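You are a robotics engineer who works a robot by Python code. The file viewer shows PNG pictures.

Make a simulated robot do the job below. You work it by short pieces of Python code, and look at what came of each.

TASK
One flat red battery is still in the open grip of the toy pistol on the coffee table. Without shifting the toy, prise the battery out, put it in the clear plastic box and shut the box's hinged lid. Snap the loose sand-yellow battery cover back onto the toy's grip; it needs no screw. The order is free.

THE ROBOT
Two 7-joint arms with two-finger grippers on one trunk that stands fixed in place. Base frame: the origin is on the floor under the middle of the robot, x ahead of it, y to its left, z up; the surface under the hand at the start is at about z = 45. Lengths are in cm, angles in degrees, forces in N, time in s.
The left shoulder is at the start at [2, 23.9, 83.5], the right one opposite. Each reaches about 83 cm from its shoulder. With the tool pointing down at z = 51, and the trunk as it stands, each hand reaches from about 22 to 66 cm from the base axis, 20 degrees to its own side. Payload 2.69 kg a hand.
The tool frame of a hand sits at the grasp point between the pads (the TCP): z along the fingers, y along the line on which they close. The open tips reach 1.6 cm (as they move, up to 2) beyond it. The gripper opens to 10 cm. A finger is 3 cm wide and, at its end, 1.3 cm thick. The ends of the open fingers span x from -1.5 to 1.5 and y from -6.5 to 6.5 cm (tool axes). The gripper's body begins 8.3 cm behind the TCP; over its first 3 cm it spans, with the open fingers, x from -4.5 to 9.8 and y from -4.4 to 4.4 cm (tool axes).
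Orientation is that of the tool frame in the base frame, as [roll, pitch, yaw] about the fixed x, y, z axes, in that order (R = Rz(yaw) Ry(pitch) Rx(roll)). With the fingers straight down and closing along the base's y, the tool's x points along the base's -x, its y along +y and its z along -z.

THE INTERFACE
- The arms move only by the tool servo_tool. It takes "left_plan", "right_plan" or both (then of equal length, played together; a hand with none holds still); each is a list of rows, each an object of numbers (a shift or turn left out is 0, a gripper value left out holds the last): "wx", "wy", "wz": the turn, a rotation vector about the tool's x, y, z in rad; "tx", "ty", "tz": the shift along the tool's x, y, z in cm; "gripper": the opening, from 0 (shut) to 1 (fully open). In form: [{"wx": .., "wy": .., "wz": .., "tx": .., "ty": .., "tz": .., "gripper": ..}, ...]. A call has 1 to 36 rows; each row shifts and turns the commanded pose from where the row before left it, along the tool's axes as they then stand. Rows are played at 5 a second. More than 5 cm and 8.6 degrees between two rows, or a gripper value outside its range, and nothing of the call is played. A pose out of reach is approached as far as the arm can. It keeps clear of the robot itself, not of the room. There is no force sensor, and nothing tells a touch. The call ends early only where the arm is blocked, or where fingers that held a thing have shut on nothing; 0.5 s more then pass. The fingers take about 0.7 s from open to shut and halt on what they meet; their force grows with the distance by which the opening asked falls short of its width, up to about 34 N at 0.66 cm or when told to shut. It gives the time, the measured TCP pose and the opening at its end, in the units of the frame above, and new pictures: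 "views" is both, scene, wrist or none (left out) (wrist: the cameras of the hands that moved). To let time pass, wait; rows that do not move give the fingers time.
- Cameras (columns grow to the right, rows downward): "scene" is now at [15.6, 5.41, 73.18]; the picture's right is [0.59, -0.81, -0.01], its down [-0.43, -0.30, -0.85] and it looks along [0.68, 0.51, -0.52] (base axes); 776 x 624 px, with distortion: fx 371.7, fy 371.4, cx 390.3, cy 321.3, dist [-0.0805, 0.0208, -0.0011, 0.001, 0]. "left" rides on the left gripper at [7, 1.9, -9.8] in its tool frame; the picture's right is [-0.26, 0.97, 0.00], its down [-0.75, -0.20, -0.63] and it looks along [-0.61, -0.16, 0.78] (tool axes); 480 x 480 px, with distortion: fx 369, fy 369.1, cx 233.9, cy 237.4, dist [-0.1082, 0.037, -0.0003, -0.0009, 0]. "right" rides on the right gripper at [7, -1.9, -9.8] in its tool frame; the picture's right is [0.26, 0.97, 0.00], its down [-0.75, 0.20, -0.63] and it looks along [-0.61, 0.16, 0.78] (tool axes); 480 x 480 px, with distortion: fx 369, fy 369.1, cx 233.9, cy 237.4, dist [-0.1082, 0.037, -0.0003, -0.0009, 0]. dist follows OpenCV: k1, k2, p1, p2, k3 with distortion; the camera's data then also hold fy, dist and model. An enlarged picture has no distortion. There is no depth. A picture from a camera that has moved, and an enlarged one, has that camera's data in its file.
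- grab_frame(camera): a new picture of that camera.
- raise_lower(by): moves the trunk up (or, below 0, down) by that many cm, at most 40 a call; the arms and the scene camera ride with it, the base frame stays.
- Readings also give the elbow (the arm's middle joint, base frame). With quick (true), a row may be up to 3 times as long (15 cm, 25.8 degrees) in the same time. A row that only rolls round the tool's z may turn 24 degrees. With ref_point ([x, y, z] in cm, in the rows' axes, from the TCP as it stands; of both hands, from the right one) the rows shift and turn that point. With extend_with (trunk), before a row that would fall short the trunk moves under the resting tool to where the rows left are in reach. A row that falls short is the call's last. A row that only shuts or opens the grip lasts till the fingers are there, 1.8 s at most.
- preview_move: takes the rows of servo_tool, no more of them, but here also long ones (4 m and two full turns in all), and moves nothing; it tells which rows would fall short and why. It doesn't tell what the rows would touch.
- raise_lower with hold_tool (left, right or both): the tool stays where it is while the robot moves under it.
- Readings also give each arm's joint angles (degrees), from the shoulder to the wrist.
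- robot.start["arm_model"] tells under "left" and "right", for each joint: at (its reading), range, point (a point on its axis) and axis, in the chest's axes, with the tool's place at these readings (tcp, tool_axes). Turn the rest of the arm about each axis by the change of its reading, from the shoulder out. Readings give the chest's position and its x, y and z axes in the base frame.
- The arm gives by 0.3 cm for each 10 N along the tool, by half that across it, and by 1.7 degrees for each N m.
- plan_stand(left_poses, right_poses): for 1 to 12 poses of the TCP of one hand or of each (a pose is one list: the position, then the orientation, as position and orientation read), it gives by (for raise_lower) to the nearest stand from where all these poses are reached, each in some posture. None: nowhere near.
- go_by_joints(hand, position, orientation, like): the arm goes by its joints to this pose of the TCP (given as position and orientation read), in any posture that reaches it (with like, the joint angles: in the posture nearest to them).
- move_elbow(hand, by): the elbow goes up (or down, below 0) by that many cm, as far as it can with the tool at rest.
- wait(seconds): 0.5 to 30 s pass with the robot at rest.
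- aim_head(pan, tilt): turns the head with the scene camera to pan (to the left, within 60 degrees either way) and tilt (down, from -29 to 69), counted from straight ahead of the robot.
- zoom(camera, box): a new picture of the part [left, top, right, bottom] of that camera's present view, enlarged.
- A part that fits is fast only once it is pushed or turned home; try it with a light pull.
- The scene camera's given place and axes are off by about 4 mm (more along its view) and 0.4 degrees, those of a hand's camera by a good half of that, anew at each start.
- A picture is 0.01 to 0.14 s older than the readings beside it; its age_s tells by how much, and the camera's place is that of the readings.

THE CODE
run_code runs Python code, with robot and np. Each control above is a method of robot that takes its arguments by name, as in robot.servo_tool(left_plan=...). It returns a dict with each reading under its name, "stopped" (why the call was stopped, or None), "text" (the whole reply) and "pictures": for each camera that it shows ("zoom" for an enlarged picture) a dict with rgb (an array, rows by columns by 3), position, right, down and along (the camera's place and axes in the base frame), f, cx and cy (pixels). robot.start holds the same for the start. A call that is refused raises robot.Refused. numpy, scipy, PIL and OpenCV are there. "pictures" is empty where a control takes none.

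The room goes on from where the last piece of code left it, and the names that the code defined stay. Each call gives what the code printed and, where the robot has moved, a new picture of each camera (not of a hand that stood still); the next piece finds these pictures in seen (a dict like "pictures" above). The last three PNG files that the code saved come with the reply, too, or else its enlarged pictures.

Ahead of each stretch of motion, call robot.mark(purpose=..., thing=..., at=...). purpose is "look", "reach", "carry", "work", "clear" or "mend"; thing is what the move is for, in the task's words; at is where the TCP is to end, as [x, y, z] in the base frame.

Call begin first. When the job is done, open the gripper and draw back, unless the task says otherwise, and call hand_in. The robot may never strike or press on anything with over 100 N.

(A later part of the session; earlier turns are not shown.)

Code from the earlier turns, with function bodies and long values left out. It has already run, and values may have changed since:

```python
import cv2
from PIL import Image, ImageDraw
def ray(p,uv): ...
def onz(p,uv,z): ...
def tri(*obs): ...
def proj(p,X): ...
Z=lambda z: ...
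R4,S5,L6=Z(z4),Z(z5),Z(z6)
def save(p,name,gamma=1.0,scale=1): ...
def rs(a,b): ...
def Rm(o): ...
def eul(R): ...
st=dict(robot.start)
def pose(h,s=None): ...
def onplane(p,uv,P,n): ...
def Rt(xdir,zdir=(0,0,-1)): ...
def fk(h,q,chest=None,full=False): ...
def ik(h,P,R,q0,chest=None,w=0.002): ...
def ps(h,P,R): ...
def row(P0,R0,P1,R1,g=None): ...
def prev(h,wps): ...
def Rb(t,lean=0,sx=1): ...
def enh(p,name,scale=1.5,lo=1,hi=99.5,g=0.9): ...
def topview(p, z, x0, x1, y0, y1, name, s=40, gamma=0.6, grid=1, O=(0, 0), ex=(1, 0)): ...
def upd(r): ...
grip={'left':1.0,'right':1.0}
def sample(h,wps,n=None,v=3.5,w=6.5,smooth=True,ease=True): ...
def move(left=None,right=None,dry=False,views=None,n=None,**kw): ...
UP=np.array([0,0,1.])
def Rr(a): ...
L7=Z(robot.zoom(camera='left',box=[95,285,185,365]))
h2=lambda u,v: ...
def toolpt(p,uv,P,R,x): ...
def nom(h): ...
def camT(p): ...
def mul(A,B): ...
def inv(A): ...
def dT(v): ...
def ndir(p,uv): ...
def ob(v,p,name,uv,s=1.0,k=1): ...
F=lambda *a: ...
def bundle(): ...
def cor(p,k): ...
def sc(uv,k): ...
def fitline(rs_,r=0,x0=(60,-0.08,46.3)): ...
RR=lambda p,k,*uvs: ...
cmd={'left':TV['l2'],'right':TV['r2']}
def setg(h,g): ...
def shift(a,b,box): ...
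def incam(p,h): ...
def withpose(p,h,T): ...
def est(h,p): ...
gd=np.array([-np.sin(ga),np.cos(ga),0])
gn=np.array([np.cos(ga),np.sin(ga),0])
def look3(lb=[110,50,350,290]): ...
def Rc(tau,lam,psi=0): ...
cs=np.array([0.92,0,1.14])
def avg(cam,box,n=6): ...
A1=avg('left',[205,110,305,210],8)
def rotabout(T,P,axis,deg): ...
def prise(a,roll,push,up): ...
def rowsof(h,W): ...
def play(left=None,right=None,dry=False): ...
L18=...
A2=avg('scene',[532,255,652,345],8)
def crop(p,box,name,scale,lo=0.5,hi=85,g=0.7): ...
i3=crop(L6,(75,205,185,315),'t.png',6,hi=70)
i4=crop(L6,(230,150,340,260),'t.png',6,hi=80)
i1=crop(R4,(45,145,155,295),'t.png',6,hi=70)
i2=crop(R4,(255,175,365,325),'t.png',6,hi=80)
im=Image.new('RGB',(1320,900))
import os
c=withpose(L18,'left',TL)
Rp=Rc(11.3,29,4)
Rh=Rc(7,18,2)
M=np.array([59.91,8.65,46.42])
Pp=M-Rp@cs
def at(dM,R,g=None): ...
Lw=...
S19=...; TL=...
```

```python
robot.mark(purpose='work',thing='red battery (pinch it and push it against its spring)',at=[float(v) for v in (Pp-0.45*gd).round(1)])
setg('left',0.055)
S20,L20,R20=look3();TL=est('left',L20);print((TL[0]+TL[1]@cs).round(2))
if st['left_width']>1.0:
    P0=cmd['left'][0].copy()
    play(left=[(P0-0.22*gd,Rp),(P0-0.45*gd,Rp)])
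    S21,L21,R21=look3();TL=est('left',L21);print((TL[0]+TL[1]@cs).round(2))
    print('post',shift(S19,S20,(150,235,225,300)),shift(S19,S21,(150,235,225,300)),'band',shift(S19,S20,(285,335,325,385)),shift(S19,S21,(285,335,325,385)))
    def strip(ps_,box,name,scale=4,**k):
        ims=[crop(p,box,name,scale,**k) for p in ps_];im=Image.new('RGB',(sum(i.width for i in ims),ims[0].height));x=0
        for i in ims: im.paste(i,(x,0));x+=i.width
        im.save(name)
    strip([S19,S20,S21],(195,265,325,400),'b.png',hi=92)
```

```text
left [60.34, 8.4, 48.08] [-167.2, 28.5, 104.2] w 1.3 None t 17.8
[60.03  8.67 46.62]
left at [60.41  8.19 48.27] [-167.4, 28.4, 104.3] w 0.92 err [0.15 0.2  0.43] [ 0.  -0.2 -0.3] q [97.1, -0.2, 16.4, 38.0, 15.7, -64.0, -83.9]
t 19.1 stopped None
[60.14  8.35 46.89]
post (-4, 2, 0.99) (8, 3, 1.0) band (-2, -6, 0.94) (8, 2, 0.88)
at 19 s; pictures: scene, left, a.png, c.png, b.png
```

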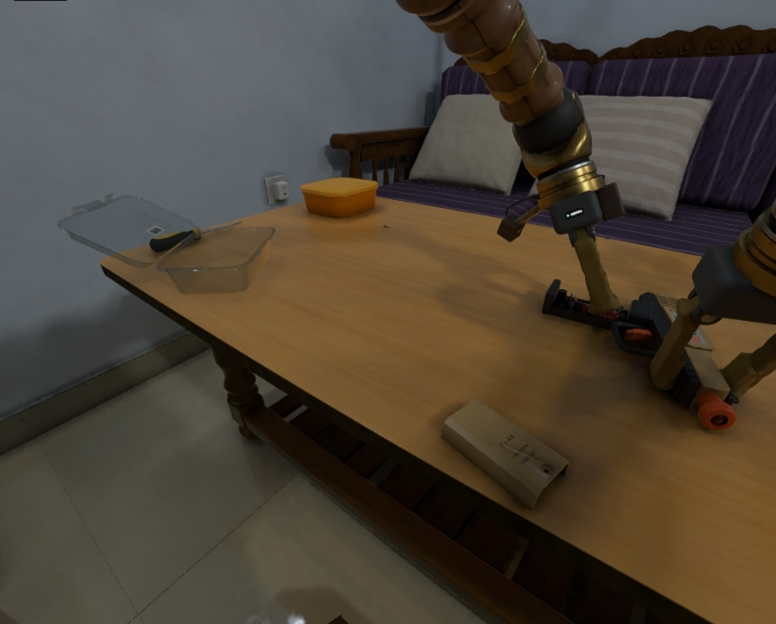

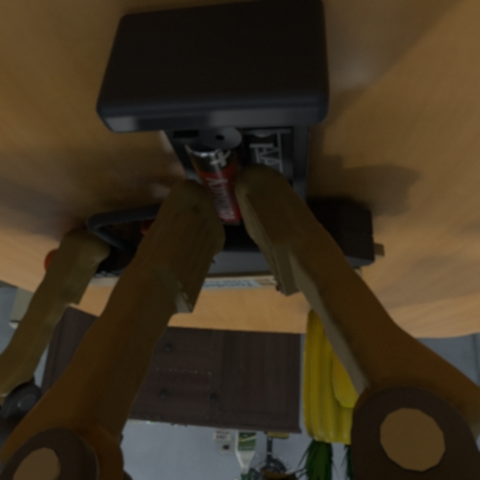

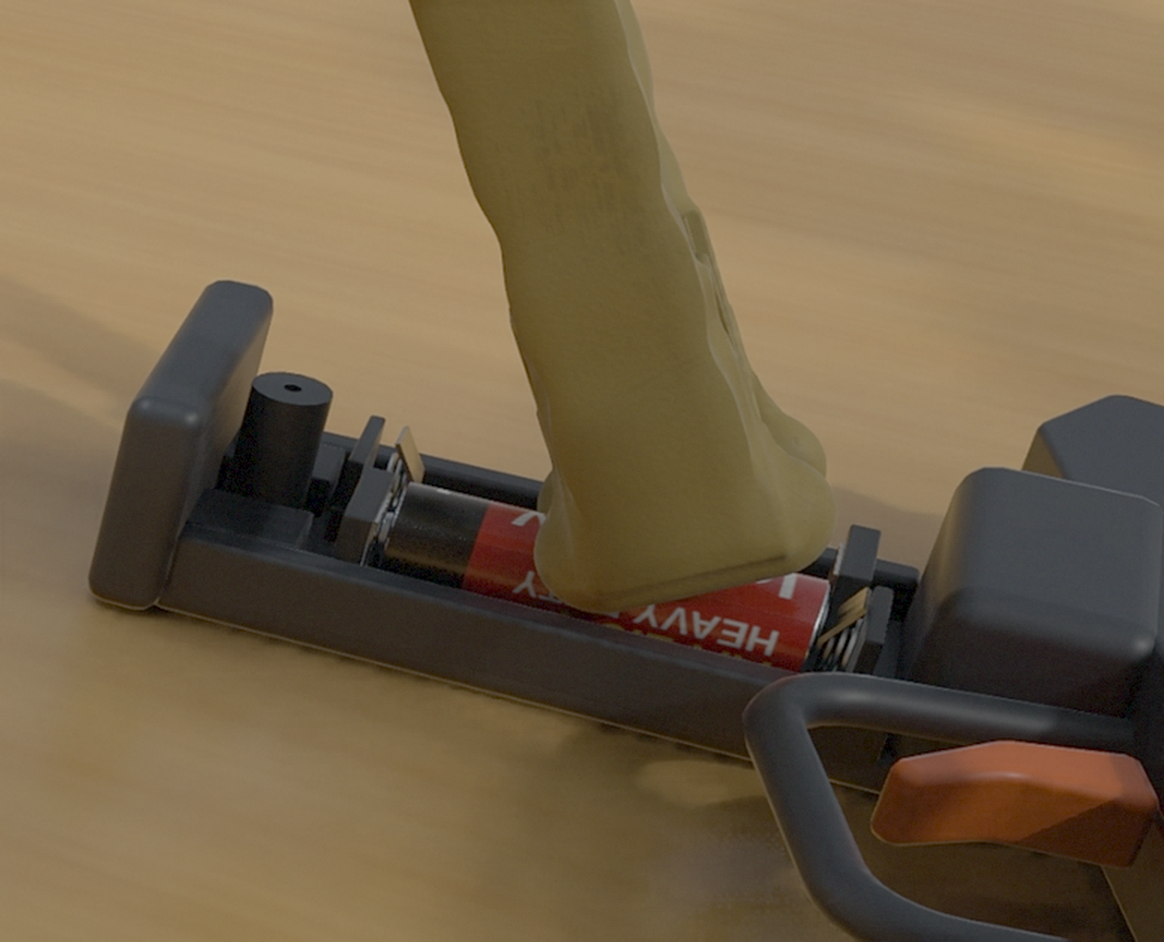

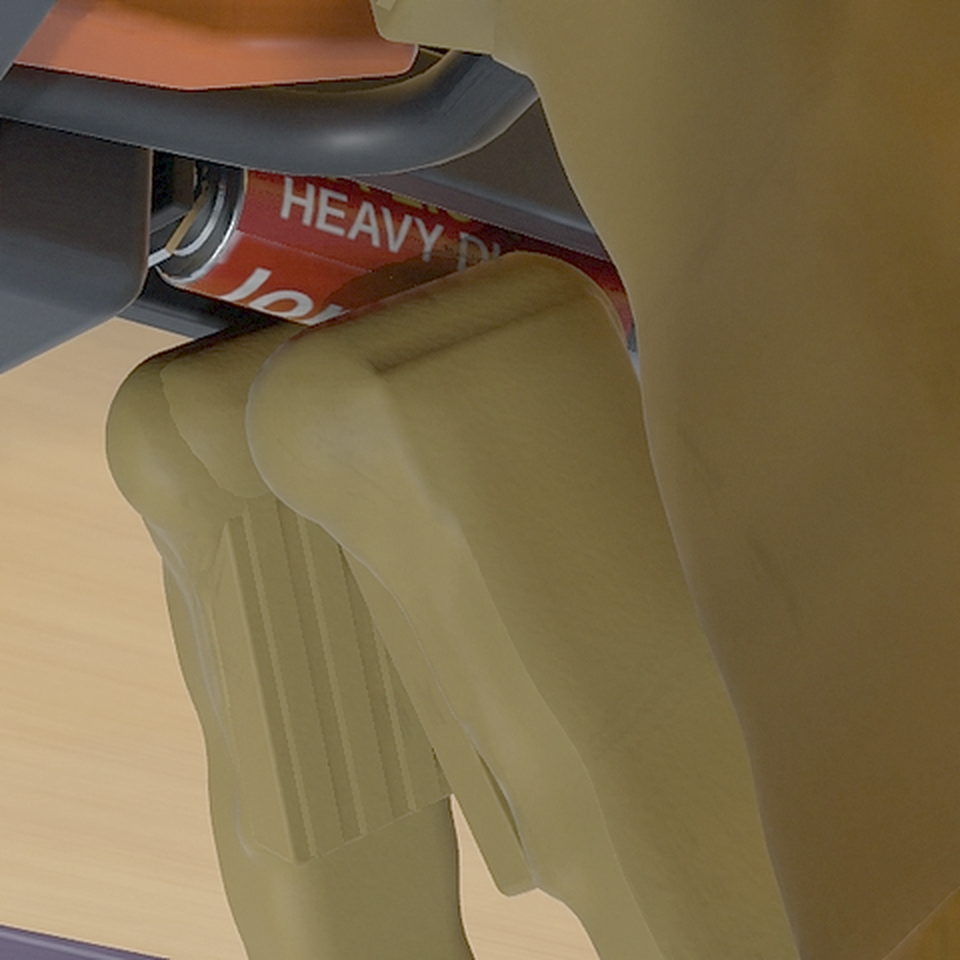

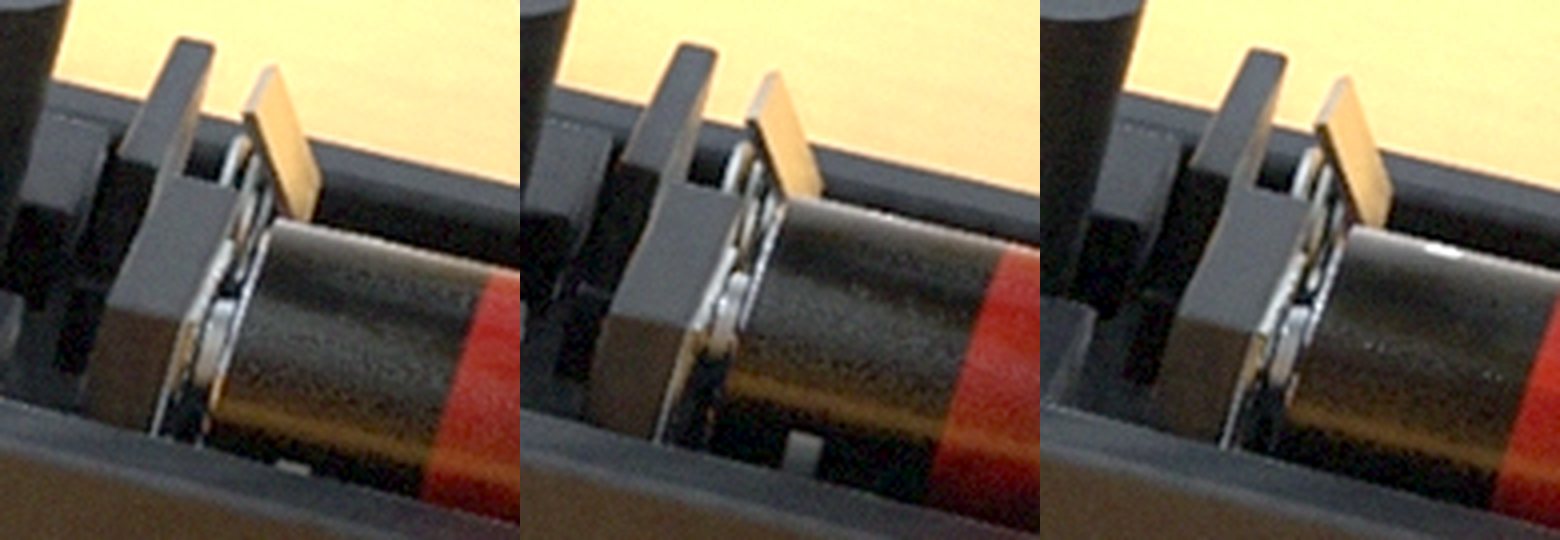

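```python
T14=(np.array([60.146,8.742,48.42]),Rm([-175.0,-0.2,94.5]));c=withpose(A1,'left',T14);print(c['position'])
for a,b,d in[((281,240),(304,235),(328,230)),((357,552),(385,552),(412,552))]:
    B=onz(c,h2(*d),45.58);T=onplane(c,h2(*b),B,gn);N=onz(c,h2(*a),T[2]);print(B.round(2),T.round(2),N.round(2),((B-[60.45,12.5,0])@gn).round(2),((N-[60.45,12.5,0])@gn).round(2))
L21b=avg('left',[175,110,315,250],6)
enh(L21b,'a.png',2,0.5,97,0.6)
crop(L20,(90,170,430,420),'b.png',3,hi=97,g=0.6)
strip([S20,S21],(230,290,600,480),'c.png',2.2,hi=97)
```

```text
[62.4955134  16.20664106 57.85647211]
[60.63 10.89 45.58] [60.62 11.1  46.06] [60.53 11.09 46.06] 0.06 -0.03
[60.73  9.51 45.58] [60.71  9.82 46.12] [60.6   9.84 46.12] 0.05 -0.06
at 19 s; pictures: a.png, b.png, c.png
```

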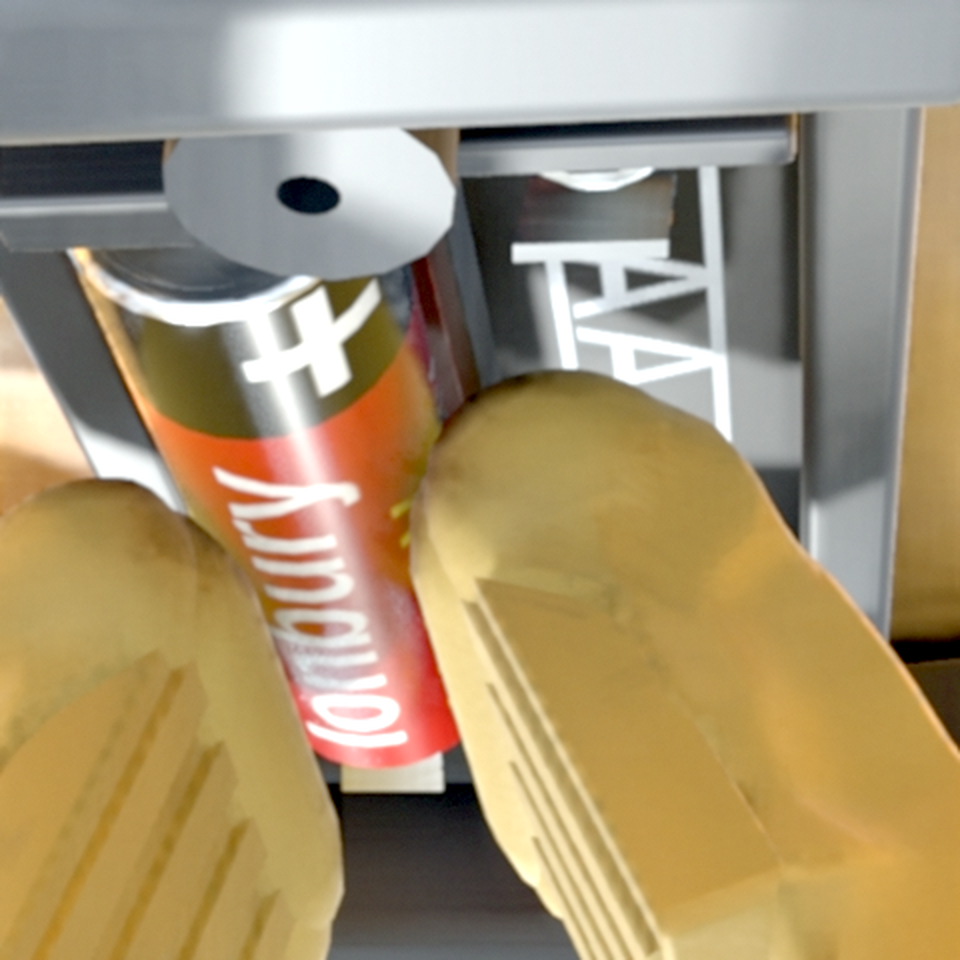

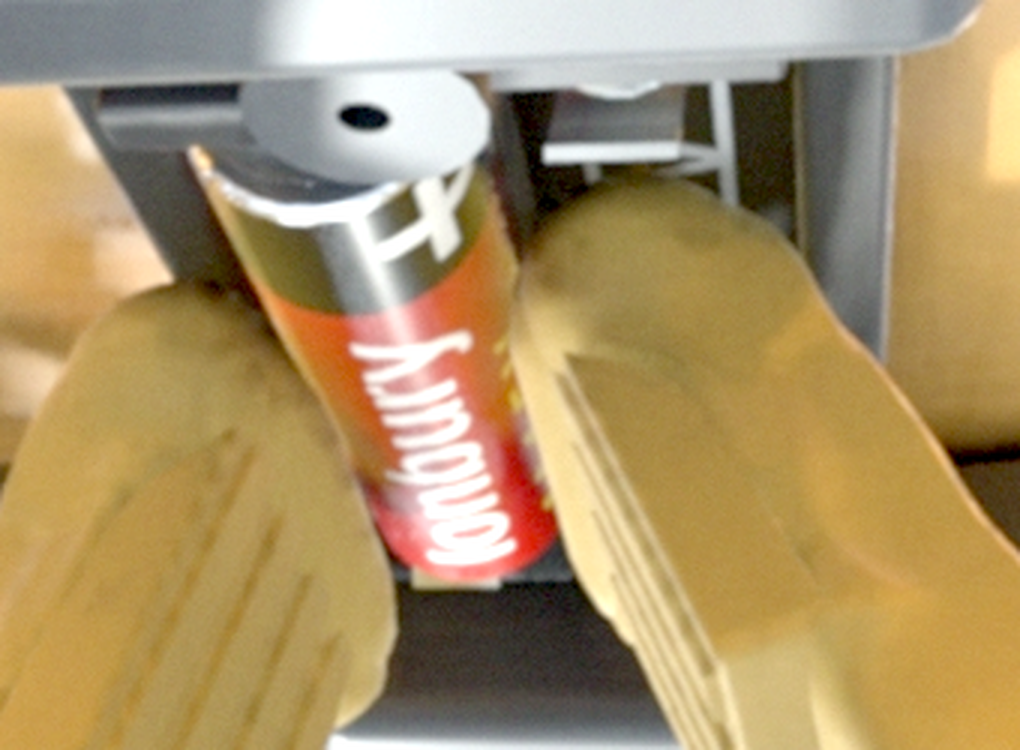

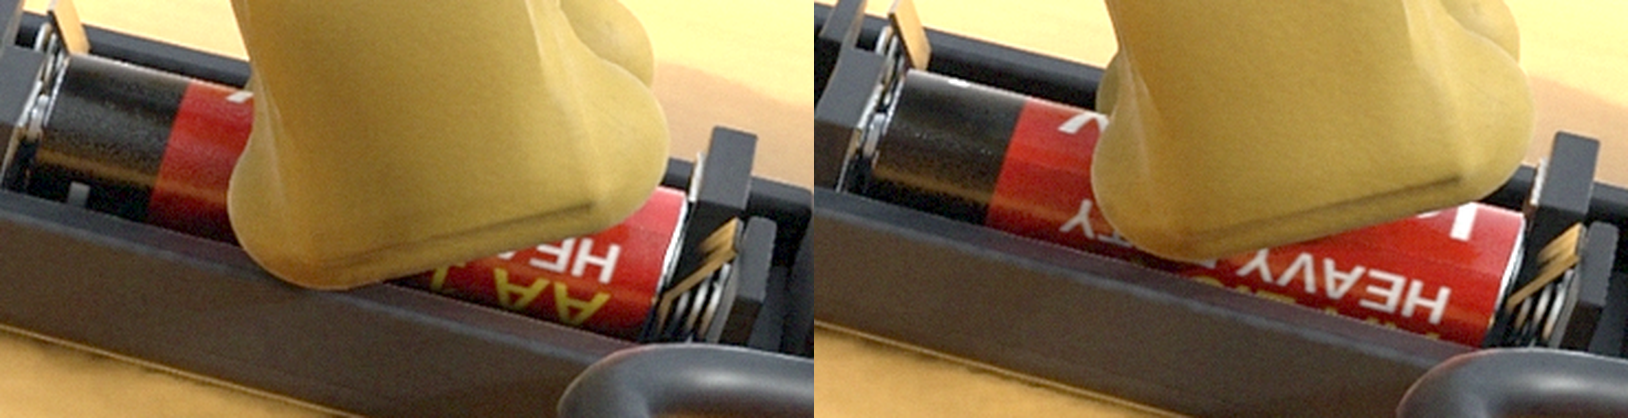

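```python
def sub(a,b,box):
    x0,y0,x1,y1=box;A=cv2.cvtColor(a['rgb'].astype(np.uint8),cv2.COLOR_RGB2GRAY).astype(np.float32);B=cv2.cvtColor(b['rgb'].astype(np.uint8),cv2.COLOR_RGB2GRAY).astype(np.float32)
    m=cv2.matchTemplate(B,A[y0:y1,x0:x1],cv2.TM_CCOEFF_NORMED);_,mx,_,(x,y)=cv2.minMaxLoc(m)
    try:
        dx=(m[y,x-1]-m[y,x+1])/(2*(m[y,x-1]-2*m[y,x]+m[y,x+1]));dy=(m[y-1,x]-m[y+1,x])/(2*(m[y-1,x]-2*m[y,x]+m[y+1,x]))
    except Exception: dx=dy=0
    return round(float(x-x0+dx),1),round(float(y-y0+dy),1),round(mx,2)
S22,L22,R22=look3()
r=upd(robot.wait(seconds=1.0));print(r['time_s'],r['left_position'],r['left_width'],r['right_position'],r['right_orientation'],r['right_width'])
S23,L23,R23=look3()
for a,b in((S21,S22),(S22,S23)):print('post',sub(a,b,(160,240,230,300)),'finger',sub(a,b,(490,250,570,340)),'text',sub(a,b,(440,405,530,435)))
for a,b in((R21,R22),(R22,R23)):print('finger',sub(a,b,(40,200,120,330)),'text',sub(a,b,(135,90,220,125)))
```

```text
20.1 [60.41, 8.18, 48.27] 0.92 [51.74, -2.13, 47.57] [-179.8, 17.2, -161.8] 3.9
post (0.0, -0.0, 1.0) finger (-0.0, 0.0, 1.0) text (0.0, 0.0, 1.0)
post (0.2, -0.2, 1.0) finger (-0.1, -0.6, 1.0) text (0.4, -0.1, 0.98)
finger (-0.0, 0.0, 1.0) text (-0.0, -0.0, 1.0)
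finger (-0.0, -0.1, 1.0) text (-0.2, 0.1, 0.99)
at 20 s; pictures: scene, a.png, b.png, c.png
```

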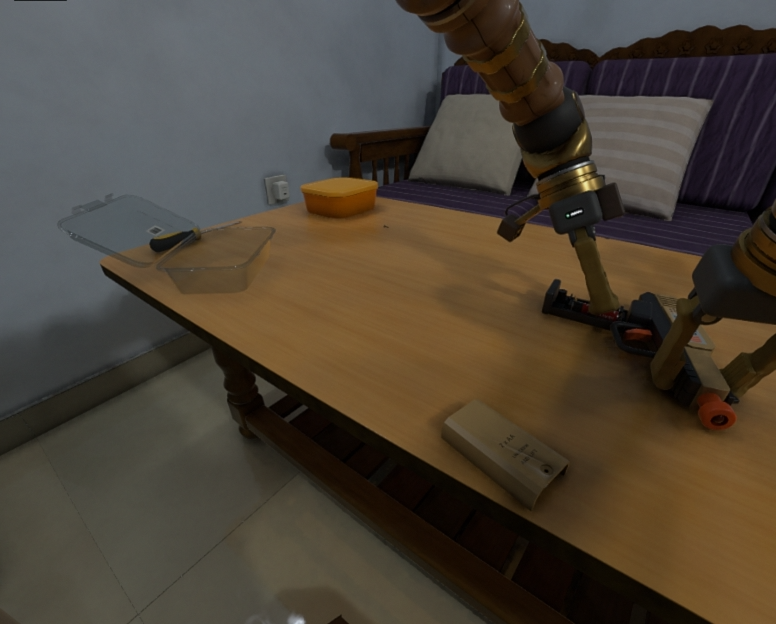

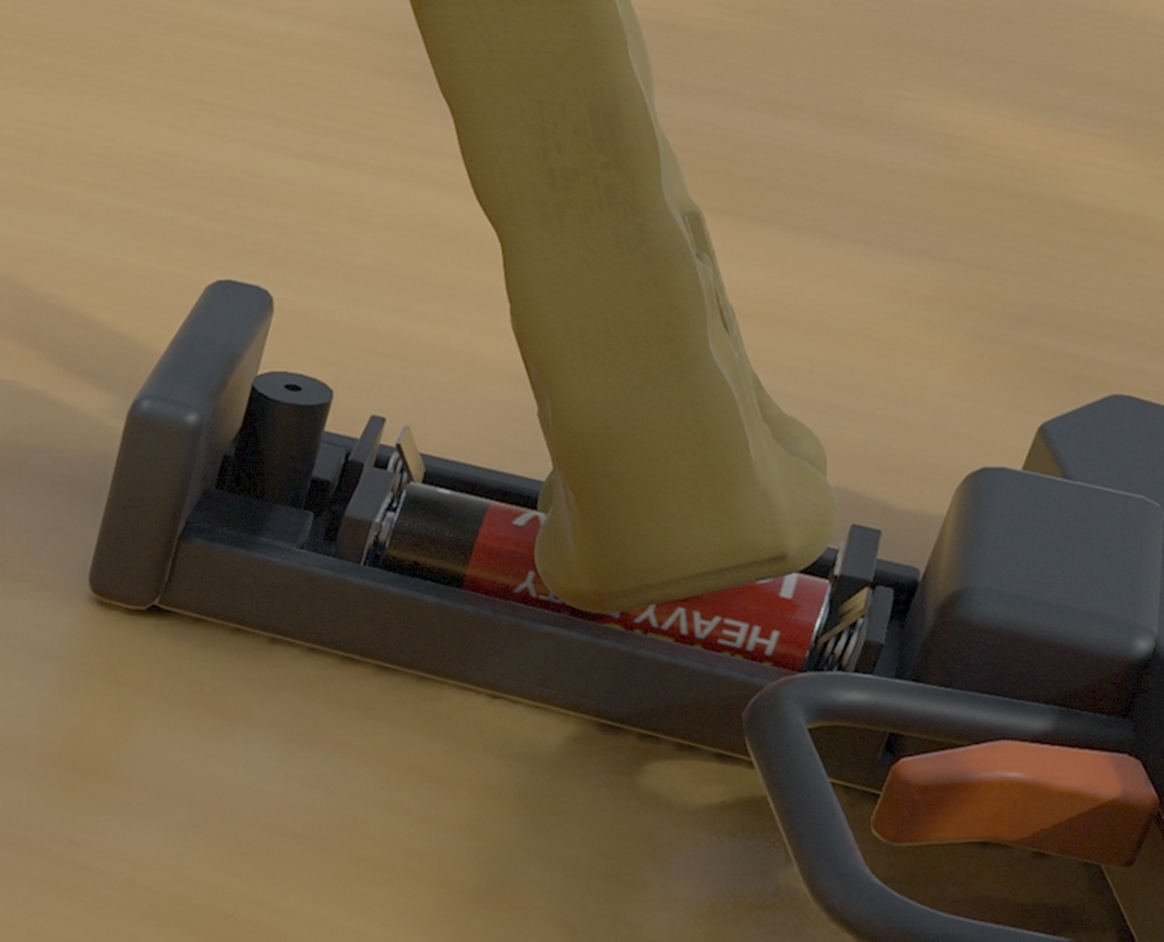

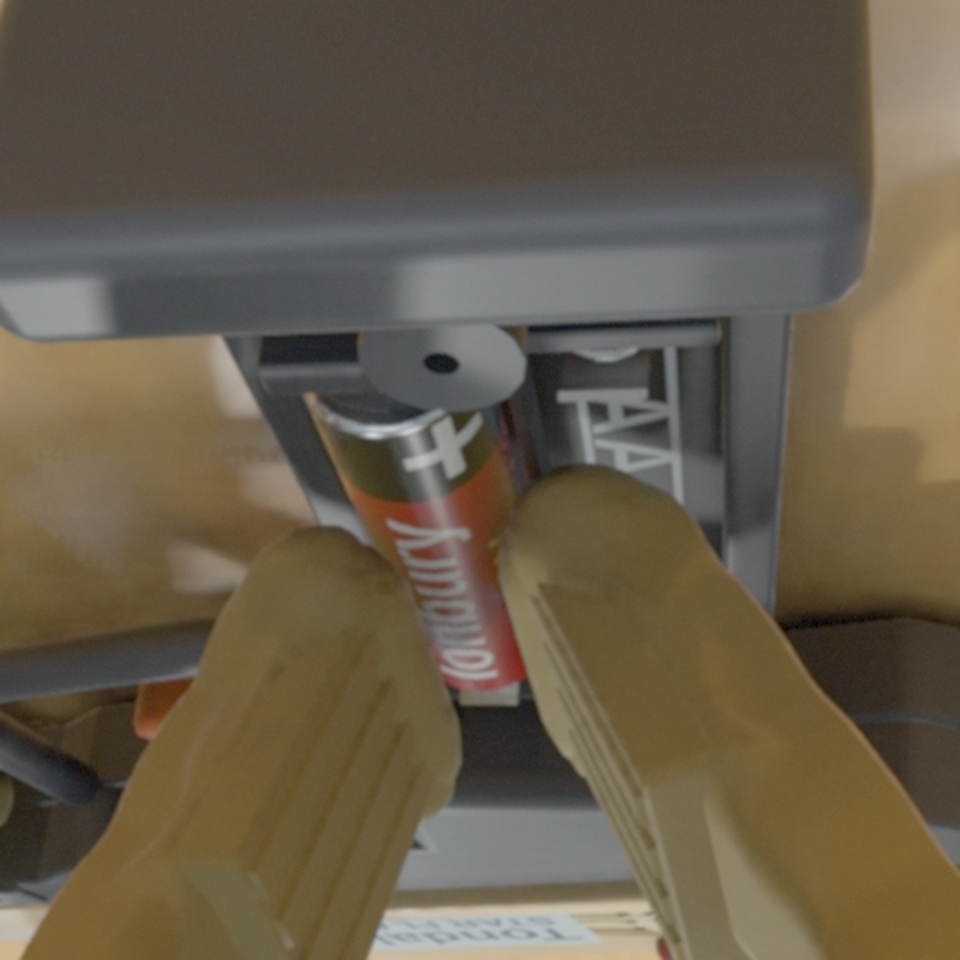

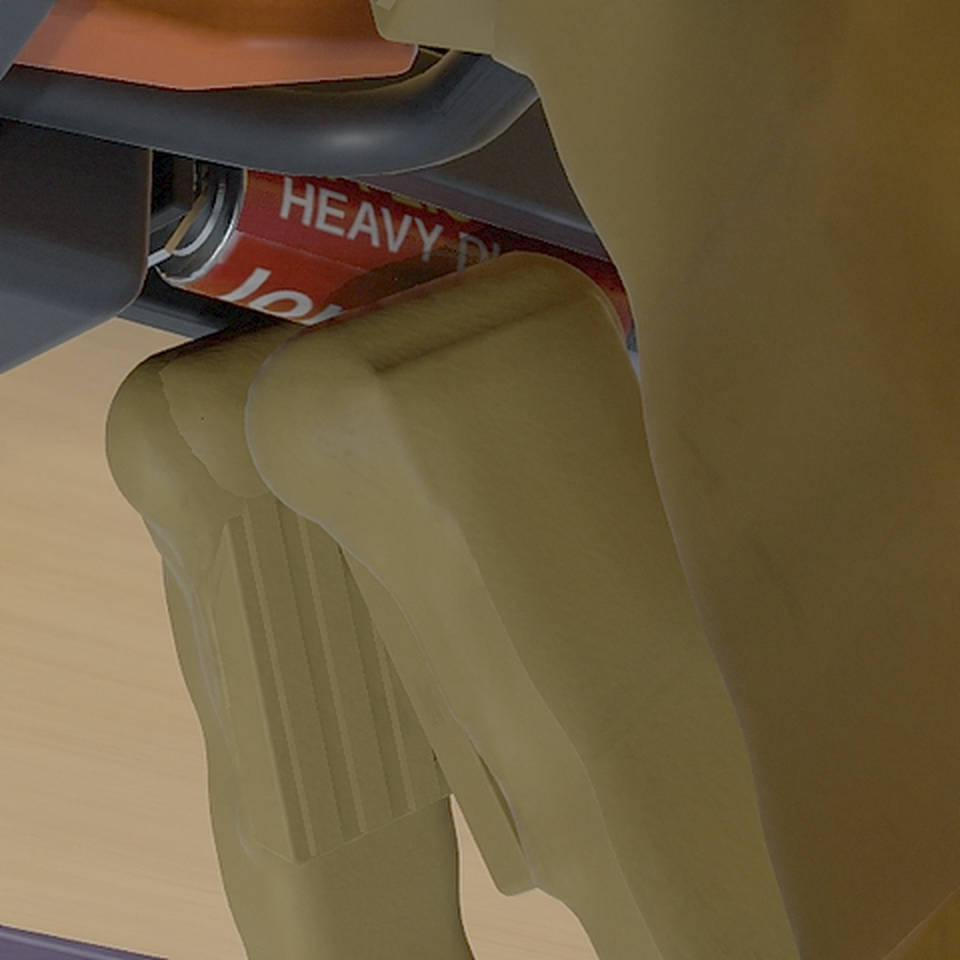

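```python
import time
def sim2d(keys,mu,Fr,B0=-0.85,mub=0.35,dt=2e-4,log=None):
    # keys: (t, Mu, Mz, tilt_deg (far side lower is +), width); arrays over cases. cm, N, kg/100
    mu=np.array(mu,float);Fr=np.array(Fr,float);n=len(mu);o=np.ones(n)
    K=np.array([[np.array(v,float)*o for v in k] for k in keys]);Tt=K[:,0,0]
    H=K[0,1]+1j*K[0,2];vH=0*H;s=K[0,4]+1.36;vs=0*s;B=B0*o+46.31j;vB=0*B;om=0*o;thb=0*o;Y=0*B;vY=0*B
    rf,rb=0.68,0.71;br={};ret=0*B;tb=0*o
    boxes=[(-2.12,-1.66,46.22),(-0.05,0.05,46.1),(1.66,2.12,46.22),(-2.0,2.0,45.6)]
    def con(key,pen,nn,vrel,k,m):
        vn=(vrel*nn.conj()).real;vt=(vrel*nn.conj()).imag
        N=np.where(pen>0,np.maximum(k*pen-0.3*vn,0),0)
        f=np.clip(br.get(key,0)-4*k*vt*dt,-m*N,m*N);br[key]=f
        f=np.clip(f-0.3*vt,-m*N,m*N)
        return nn*(N+1j*f),f
    out=[];ki=0
    for it in range(int(Tt[-1]/dt)):
        t=it*dt
        if t>Tt[ki+1]:
            ki+=1;out.append(dict(B=(B-Y).copy(),H=H.copy(),w=s-1.36,Y=Y.copy(),th=np.degrees(thb)))
        a=(t-Tt[ki])/(Tt[ki+1]-Tt[ki]);c=K[ki]*(1-a)+K[ki+1]*a
        e=np.exp(-1j*np.radians(c[3]));FH=0*H;FB=0*H;FY=0*H;Q=0*o;TB=0*o
        for sd in(-1,1):
            dirn=e*(sd*0.5-0.11j);P=H+e*sd*s/2-0.11j*e*(s-2.7);vP=vH+dirn*vs;F=0*H
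            d=P-B;L=abs(d);nn=d/L;f,ft=con(('fb',sd),rf+rb-L,nn,vP-vB-1j*om*nn*rb,250,mu);F+=f;FB-=f;TB-=ft*rb
            for i,(u0,u1,zt) in enumerate(boxes):
                p=P-Y;d=p-(np.clip(p.real,u0,u1)+1j*np.minimum(p.imag,zt));L=abs(d)+1e-9
                f,_=con((sd,i),rf-L,d/L,vP-vY,600,mu);F+=f;FY-=f
            FH+=F;Q+=(F*dirn.conj()).real
        for i,(u0,u1,zt) in enumerate(boxes):
            if i==2: continue
            p=B-Y;d=p-(np.clip(p.real,u0,u1)+1j*np.minimum(p.imag,zt));L=abs(d)+1e-9;nn=d/L
            f,ft=con(('b',i),rb-L,nn,vB-1j*om*nn*rb-vY,600,mub);FB+=f;FY-=f;TB-=ft*rb
        ret=ret-500*(vB-vY)*dt;ret=ret*np.minimum(1,0.72*Fr/(abs(ret)+1e-9));f=ret-0.28j*Fr-0.05*(vB-vY);FB+=f;FY-=f
        dH=(c[1]+1j*c[2]-H)*e.conj();FH+=e*(67*dH.real+33j*dH.imag)-1.5*vH
        Nt=np.maximum(0,-300*Y.imag);tb=np.clip(tb-600*vY.real*dt,-0.4*Nt,0.4*Nt)
        FY+=-22*Y.real-13j*Y.imag+1j*(Nt-0.5)+tb-0.4*vY
        Q+=np.clip(51*(c[4]+1.36-s),-34,34)-2.0*vs
        vH+=FH/0.03*dt;vB+=FB/0.0008*dt;om+=(TB-0.02*om)/0.0004*dt;vY+=FY/0.003*dt;vs+=Q/0.004*dt
        H=H+vH*dt;B=B+vB*dt;Y=Y+vY*dt;s=s+vs*dt;thb=thb+om*dt
    out.append(dict(B=B-Y,H=H,w=s-1.36,Y=Y,th=np.degrees(thb)));return out
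np.set_printoptions(linewidth=200,suppress=True)
mus=[0.15,0.2,0.3,0.4,0.5,0.6,0.8]
t0=time.time()
def show(o): print('  B',o['B'].round(2),'\n  Hz',o['H'].imag.round(2),'Hu',o['H'].real.round(2),'w',o['w'].round(2),'\n  Y',o['Y'].round(2),'roll',o['th'].round(0))
o=sim2d([(0,-0.7,47.3,5,2.1),(0.15,-0.7,46.78,5,2.1),(0.25,-0.7,46.78,5,2.1),(0.4,-0.7,46.78,5,-0.7),(0.8,-0.7,46.78,5,-0.7)],mus,[3]*7);print('try 1');show(o[1]);show(o[-1])
o=sim2d([(0,-0.88,47.0,11.3,1.75),(0.15,-0.88,46.42,11.3,1.75),(0.25,-0.88,46.42,11.3,1.75),(0.33,-0.88,46.42,11.3,0.5),(0.8,-0.88,46.42,11.3,0.5)],mus,[3]*7,B0=-0.95);print('try 3');show(o[1]);show(o[-1])
print(time.time()-t0)
```

```text
try 1
  B [-0.85+46.31j -0.85+46.31j -0.85+46.31j -0.85+46.31j -0.85+46.31j -0.85+46.31j -0.85+46.31j] 
  Hz [46.77 46.77 46.77 46.77 46.77 46.77 46.77] Hu [-0.7 -0.7 -0.7 -0.7 -0.7 -0.7 -0.7] w [2.1 2.1 2.1 2.1 2.1 2.1 2.1] 
  Y [0.-0.j 0.-0.j 0.-0.j 0.-0.j 0.-0.j 0.-0.j 0.-0.j] roll [0. 0. 0. 0. 0. 0. 0.]
  B [-0.81+46.28j -0.81+46.28j -0.81+46.28j -0.81+46.28j -0.81+46.31j -0.81+46.31j -0.81+46.31j] 
  Hz [47.31 47.31 47.3  47.3  46.76 46.76 46.76] Hu [-0.66 -0.66 -0.66 -0.66 -0.72 -0.72 -0.72] w [-0.66 -0.65 -0.63 -0.6   0.97  0.97  0.98] 
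  Y [0.04-0.06j 0.04-0.06j 0.04-0.06j 0.04-0.06j 0.05+0.j   0.05+0.j   0.05+0.j  ] roll [-3. -3. -3. -4. -3. -3. -3.]
try 3
  B [-0.95+46.31j -0.95+46.31j -0.95+46.31j -0.95+46.31j -0.95+46.31j -0.95+46.31j -0.95+46.31j] 
  Hz [46.6 46.6 46.6 46.6 46.6 46.6 46.6] Hu [-0.84 -0.84 -0.84 -0.84 -0.84 -0.84 -0.83] w [1.74 1.74 1.74 1.74 1.74 1.74 1.75] 
  Y [-0.03-0.02j -0.03-0.02j -0.03-0.02j -0.03-0.02j -0.03-0.02j -0.03-0.02j -0.02-0.02j] roll [-0. -0. -0.  0.  0.  0.  0.]
  B [-0.81+46.28j -0.79+46.28j -0.7 +46.33j -0.7 +46.32j -0.7 +46.32j -0.71+46.31j -0.71+46.31j] 
  Hz [46.92 46.87 46.64 46.61 46.61 46.6  46.6 ] Hu [-0.8  -0.8  -0.77 -0.77 -0.77 -0.78 -0.78] w [0.78 0.85 1.12 1.14 1.16 1.18 1.22] 
  Y [-0.13-0.05j -0.14-0.05j -0.15-0.02j -0.16-0.02j -0.16-0.02j -0.16-0.02j -0.15-0.02j] roll [-10.  -7.  -8.  -5.  -5.  -4.  -4.]
3.04262113571167
at 20 s; pictures: none, as the robot has not moved
```

```python
MU,FR=[a.ravel() for a in np.meshgrid([0.2,0.3,0.4],[1.5,3,6,9])]
def key(t,N,tilt,w,s=None):
    s=s or 3.1;H=N+np.exp(-1j*np.radians(tilt))*s/2;return (t,H.real,H.imag,tilt,w)
def run(name,keys):
    o=sim2d(keys,MU,FR,B0=-0.95);print(name)
    for k in(2,-3,-1):
        print('   Bz',o[k]['B'].imag.round(2),'Bu',o[k]['B'].real.round(2)[[1,4,7,10]],'w',o[k]['w'].round(2)[[1,4,7,10]],'Y',o[k]['Y'].round(2)[[1,7]])
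N0=-2.8+45.9j
for w in(1.3,0.9):
  for dz,dt_ in((0.8,0),(1.1,0),(0.4,-8),(0,-15),(0.3,-14)):
    run((w,dz,dt_),[key(0,N0+0.3j,-14,2.1),key(.1,N0,-14,2.1),key(.2,N0,-14,w),key(.4,N0,-14,w),key(1.0,N0+dz*1j,-14+dt_,w),key(1.2,N0+dz*1j,-14+dt_,w),key(1.3,N0+dz*1j,-14+dt_,2.2),key(1.4,N0+dz*1j,-14+dt_,2.2)])
```

```text
(1.3, 0.8, 0)
   Bz [46.34 46.34 46.33 46.34 46.33 46.32 46.32 46.32 46.32 46.31 46.31 46.31] Bu [-0.99 -0.99 -0.98 -0.98] w [1.76 1.76 1.77 1.78] Y [-0.04-0.01j -0.04-0.01j]
   Bz [46.66 46.66 46.65 46.63 46.64 46.58 46.31 46.54 46.56 46.31 46.34 46.33] Bu [-1.11 -1.09 -1.03 -0.97] w [1.31 1.31 1.31 1.3 ] Y [-0.04-0.j -0.03-0.j]
   Bz [46.66 46.66 46.64 46.63 46.64 46.58 46.31 46.54 46.56 46.31 46.34 46.31] Bu [-1.1  -1.09 -1.03 -0.97] w [2.18 2.18 2.18 2.18] Y [-0.01-0.j -0.01-0.j]
(1.3, 1.1, 0)
   Bz [46.34 46.34 46.33 46.34 46.33 46.32 46.32 46.32 46.32 46.31 46.31 46.31] Bu [-0.99 -0.99 -0.98 -0.98] w [1.76 1.76 1.77 1.78] Y [-0.04-0.01j -0.04-0.01j]
   Bz [46.65 46.66 46.64 46.62 46.62 46.58 46.31 46.53 46.55 46.31 46.34 46.49] Bu [-1.1  -1.08 -1.03 -0.97] w [1.3 1.3 1.3 1.3] Y [-0.01-0.j -0.  -0.j]
   Bz [46.65 46.66 46.64 46.62 46.62 46.58 46.31 46.53 46.55 46.31 46.34 46.49] Bu [-1.1  -1.08 -1.03 -0.97] w [2.18 2.18 2.18 2.18] Y [-0.01-0.j -0.  -0.j]
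(1.3, 0.4, -8)
   Bz [46.34 46.34 46.33 46.34 46.33 46.32 46.32 46.32 46.32 46.31 46.31 46.31] Bu [-0.99 -0.99 -0.98 -0.98] w [1.76 1.76 1.77 1.78] Y [-0.04-0.01j -0.04-0.01j]
   Bz [46.68 46.67 46.67 46.65 46.67 46.66 46.31 46.58 46.56 46.31 46.31 46.31] Bu [-1.13 -1.13 -1.07 -0.97] w [1.42 1.43 1.44 1.36] Y [0.01-0.02j 0.03-0.02j]
   Bz [46.67 46.67 46.65 46.65 46.66 46.65 46.31 46.58 46.57 46.31 46.31 46.31] Bu [-1.11 -1.11 -1.06 -0.97] w [2.18 2.18 2.18 2.18] Y [0.  -0.j 0.01-0.j]
(1.3, 0, -15)
   Bz [46.34 46.34 46.33 46.34 46.33 46.32 46.32 46.32 46.32 46.31 46.31 46.31] Bu [-0.99 -0.99 -0.98 -0.98] w [1.76 1.76 1.77 1.78] Y [-0.04-0.01j -0.04-0.01j]
   Bz [46.6  46.58 46.55 46.3  46.56 46.54 46.3  46.31 46.5  46.3  46.31 46.31] Bu [-1.08 -1.07 -0.97 -0.97] w [1.62 1.63 1.49 1.49] Y [-0.02-0.02j  0.03-0.01j]
   Bz [46.57 46.56 46.55 46.31 46.56 46.54 46.31 46.31 46.5  46.31 46.31 46.31] Bu [-1.04 -1.04 -0.96 -0.97] w [2.18 2.18 2.18 2.18] Y [-0.01-0.j  0.01-0.j]
(1.3, 0.3, -14)
   Bz [46.34 46.34 46.33 46.34 46.33 46.32 46.32 46.32 46.32 46.31 46.31 46.31] Bu [-0.99 -0.99 -0.98 -0.98] w [1.76 1.76 1.77 1.78] Y [-0.04-0.01j -0.04-0.01j]
   Bz [46.71 46.7  46.69 46.63 46.69 46.68 46.31 46.43 46.65 46.31 46.31 46.31] Bu [-1.16 -1.15 -0.99 -0.97] w [1.42 1.44 1.37 1.33] Y [0.02-0.02j 0.08-0.01j]
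   Bz [46.7  46.69 46.68 46.62 46.69 46.68 46.31 46.43 46.65 46.31 46.31 46.31] Bu [-1.13 -1.13 -0.99 -0.97] w [2.18 2.18 2.18 2.18] Y [0.01-0.j 0.01-0.j]
(0.9, 0.8, 0)
   Bz [46.36 46.35 46.34 46.35 46.35 46.33 46.34 46.34 46.32 46.32 46.33 46.32] Bu [-1.01 -1.01 -1.   -0.99] w [1.67 1.68 1.69 1.7 ] Y [-0.04-0.02j -0.04-0.01j]
   Bz [46.45 46.66 46.67 46.57 46.67 46.65 46.63 46.65 46.35 46.31 46.57 46.35] Bu [-1.11 -1.12 -1.11 -1.05] w [1.11 1.11 1.08 1.02] Y [-0.04-0.01j -0.04-0.01j]
   Bz [46.44 46.65 46.67 46.55 46.66 46.64 46.63 46.65 46.39 46.31 46.57 46.34] Bu [-1.1  -1.11 -1.1  -1.05] w [2.17 2.17 2.17 2.17] Y [-0.01-0.j -0.01-0.j]
(0.9, 1.1, 0)
   Bz [46.36 46.35 46.34 46.35 46.35 46.33 46.34 46.34 46.32 46.32 46.33 46.32] Bu [-1.01 -1.01 -1.   -0.99] w [1.67 1.68 1.69 1.7 ] Y [-0.04-0.02j -0.04-0.01j]
   Bz [46.5  46.63 46.66 46.61 46.65 46.63 46.63 46.65 46.61 46.31 46.57 46.59] Bu [-1.08 -1.1  -1.1  -1.05] w [0.9  0.91 0.9  0.9 ] Y [-0.01-0.j -0.01-0.j]
   Bz [46.5  46.63 46.66 46.61 46.65 46.63 46.63 46.65 46.61 46.31 46.57 46.59] Bu [-1.08 -1.1  -1.1  -1.05] w [2.17 2.17 2.17 2.17] Y [-0.01-0.j -0.01-0.j]
(0.9, 0.4, -8)
   Bz [46.36 46.35 46.34 46.35 46.35 46.33 46.34 46.34 46.32 46.32 46.33 46.32] Bu [-1.01 -1.01 -1.   -0.99] w [1.67 1.68 1.69 1.7 ] Y [-0.04-0.02j -0.04-0.01j]
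   Bz [46.72 46.72 46.72 46.7  46.72 46.71 46.67 46.71 46.67 46.31 46.66 46.32] Bu [-1.18 -1.18 -1.17 -1.13] w [1.12 1.12 1.12 1.06] Y [0.  -0.03j 0.02-0.03j]
   Bz [46.7  46.7  46.68 46.69 46.71 46.69 46.67 46.7  46.68 46.31 46.65 46.31] Bu [-1.14 -1.15 -1.15 -1.11] w [2.17 2.17 2.17 2.17] Y [0.  -0.j 0.01-0.j]
(0.9, 0, -15)
   Bz [46.36 46.35 46.34 46.35 46.35 46.33 46.34 46.34 46.32 46.32 46.33 46.32] Bu [-1.01 -1.01 -1.   -0.99] w [1.67 1.68 1.69 1.7 ] Y [-0.04-0.02j -0.04-0.01j]
   Bz [46.75 46.74 46.72 46.75 46.74 46.69 46.29 46.72 46.59 46.3  46.3  46.31] Bu [-1.22 -1.22 -1.2  -0.98] w [1.11 1.13 1.19 1.08] Y [-0.02-0.06j -0.01-0.06j]
   Bz [46.64 46.62 46.61 46.65 46.63 46.62 46.3  46.65 46.59 46.3  46.3  46.3 ] Bu [-1.07 -1.08 -1.1  -0.97] w [2.17 2.17 2.17 2.17] Y [-0.01-0.j -0.01-0.j]
(0.9, 0.3, -14)
   Bz [46.36 46.35 46.34 46.35 46.35 46.33 46.34 46.34 46.32 46.32 46.33 46.32] Bu [-1.01 -1.01 -1.   -0.99] w [1.67 1.68 1.69 1.7 ] Y [-0.04-0.02j -0.04-0.01j]
   Bz [46.75 46.76 46.75 46.73 46.76 46.75 46.3  46.74 46.74 46.3  46.31 46.31] Bu [-1.22 -1.22 -1.21 -0.97] w [1.08 1.09 1.07 0.95] Y [-0.  -0.03j  0.01-0.04j]
   Bz [46.74 46.75 46.73 46.73 46.75 46.73 46.3  46.74 46.73 46.31 46.31 46.31] Bu [-1.19 -1.2  -1.19 -0.97] w [2.17 2.17 2.17 2.17] Y [0.  -0.j 0.01-0.j]
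at 20 s; pictures: none, as the robot has not moved
```

```python
post=np.array([60.55,12.5,0.])
cb=np.array([0,0,1.2])
def bay(u,v,z): return post+gn*u+gd*v+UP*z
def hp(u,v,z,R,g=None): return (bay(u,v,z)-R@cb,R,g)
print('now',((cmd['left'][0]+cmd['left'][1]@cb-post)@np.stack([gn,gd,UP],1)).round(2))
for tf in(-13,-19,-24):
    Lw=[hp(-0.8,-4.6,48.0,Rc(7,23,3),0.22),hp(-1.26,-4.65,47.6,Rc(-12.5,0)),hp(-1.26,-4.65,46.36,Rc(-12.5,0)),hp(-1.3,-4.65,47.1,Rc(tf,0))]
    print(tf,end=' ');move(left=Lw,dry=True,v=1,w=6.5)
```

```text
now [-0.81 -5.06 46.81]
-13 8 rows: every row is in reach
-19 9 rows: every row is in reach
-24 9 rows: every row is in reach
at 20 s; pictures: scene
```

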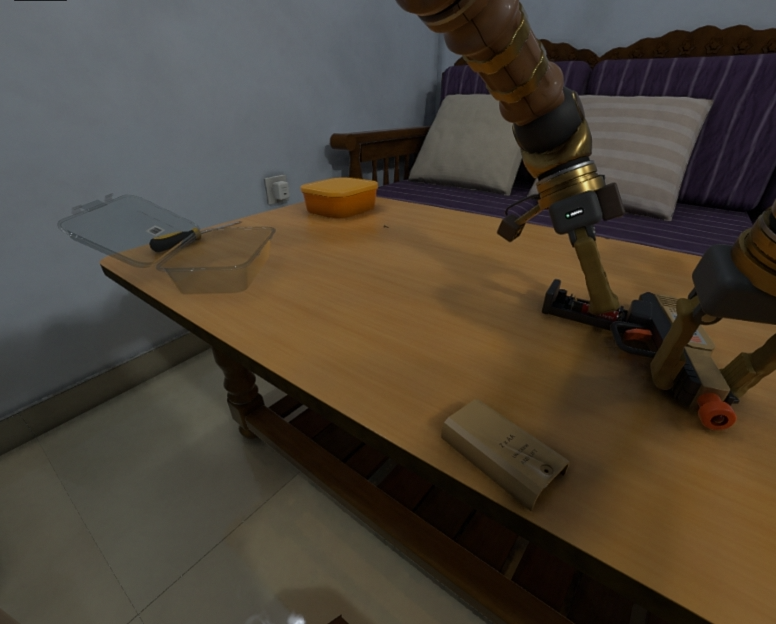

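```python
Rf=Rc(-12.5,0)
Lw=[hp(-0.85,-4.85,47.5,Rc(9.5,26.5,3.5),0.22),hp(-0.9,-4.7,47.75,Rc(5,20.5,3)),hp(-1.0,-4.65,47.75,Rc(0.3,14.3,2)),hp(-1.1,-4.65,47.7,Rc(-4.5,8.2,1)),hp(-1.2,-4.65,47.6,Rc(-9.3,2.8,0.3)),hp(-1.26,-4.65,47.5,Rf)]
robot.mark(purpose='mend',thing='red battery (set the tips to roll it up over the bay wall)',at=[float(v) for v in hp(-1.26,-4.65,46.36,Rf)[0].round(1)])
if 'every' in play(left=Lw,dry=True):
    play(left=Lw);S24,L24,R24=look3([110,30,370,290]);TL=est('left',L24);print((TL[0]+TL[1]@cb).round(2))
```

```text
every row is in reach
left at [59.47  7.59 48.59] [167.1, 0.0, 94.3] w 2.16 err [ 0.07 -0.16 -0.08] [ 0.  -0.4 -0.2] q [114.8, -19.4, 2.3, 67.3, 0.9, -33.3, -67.0]
t 21.7 stopped None
[59.72  7.6  47.41]
at 22 s; pictures: scene, left, a.png, b.png, c.png
```

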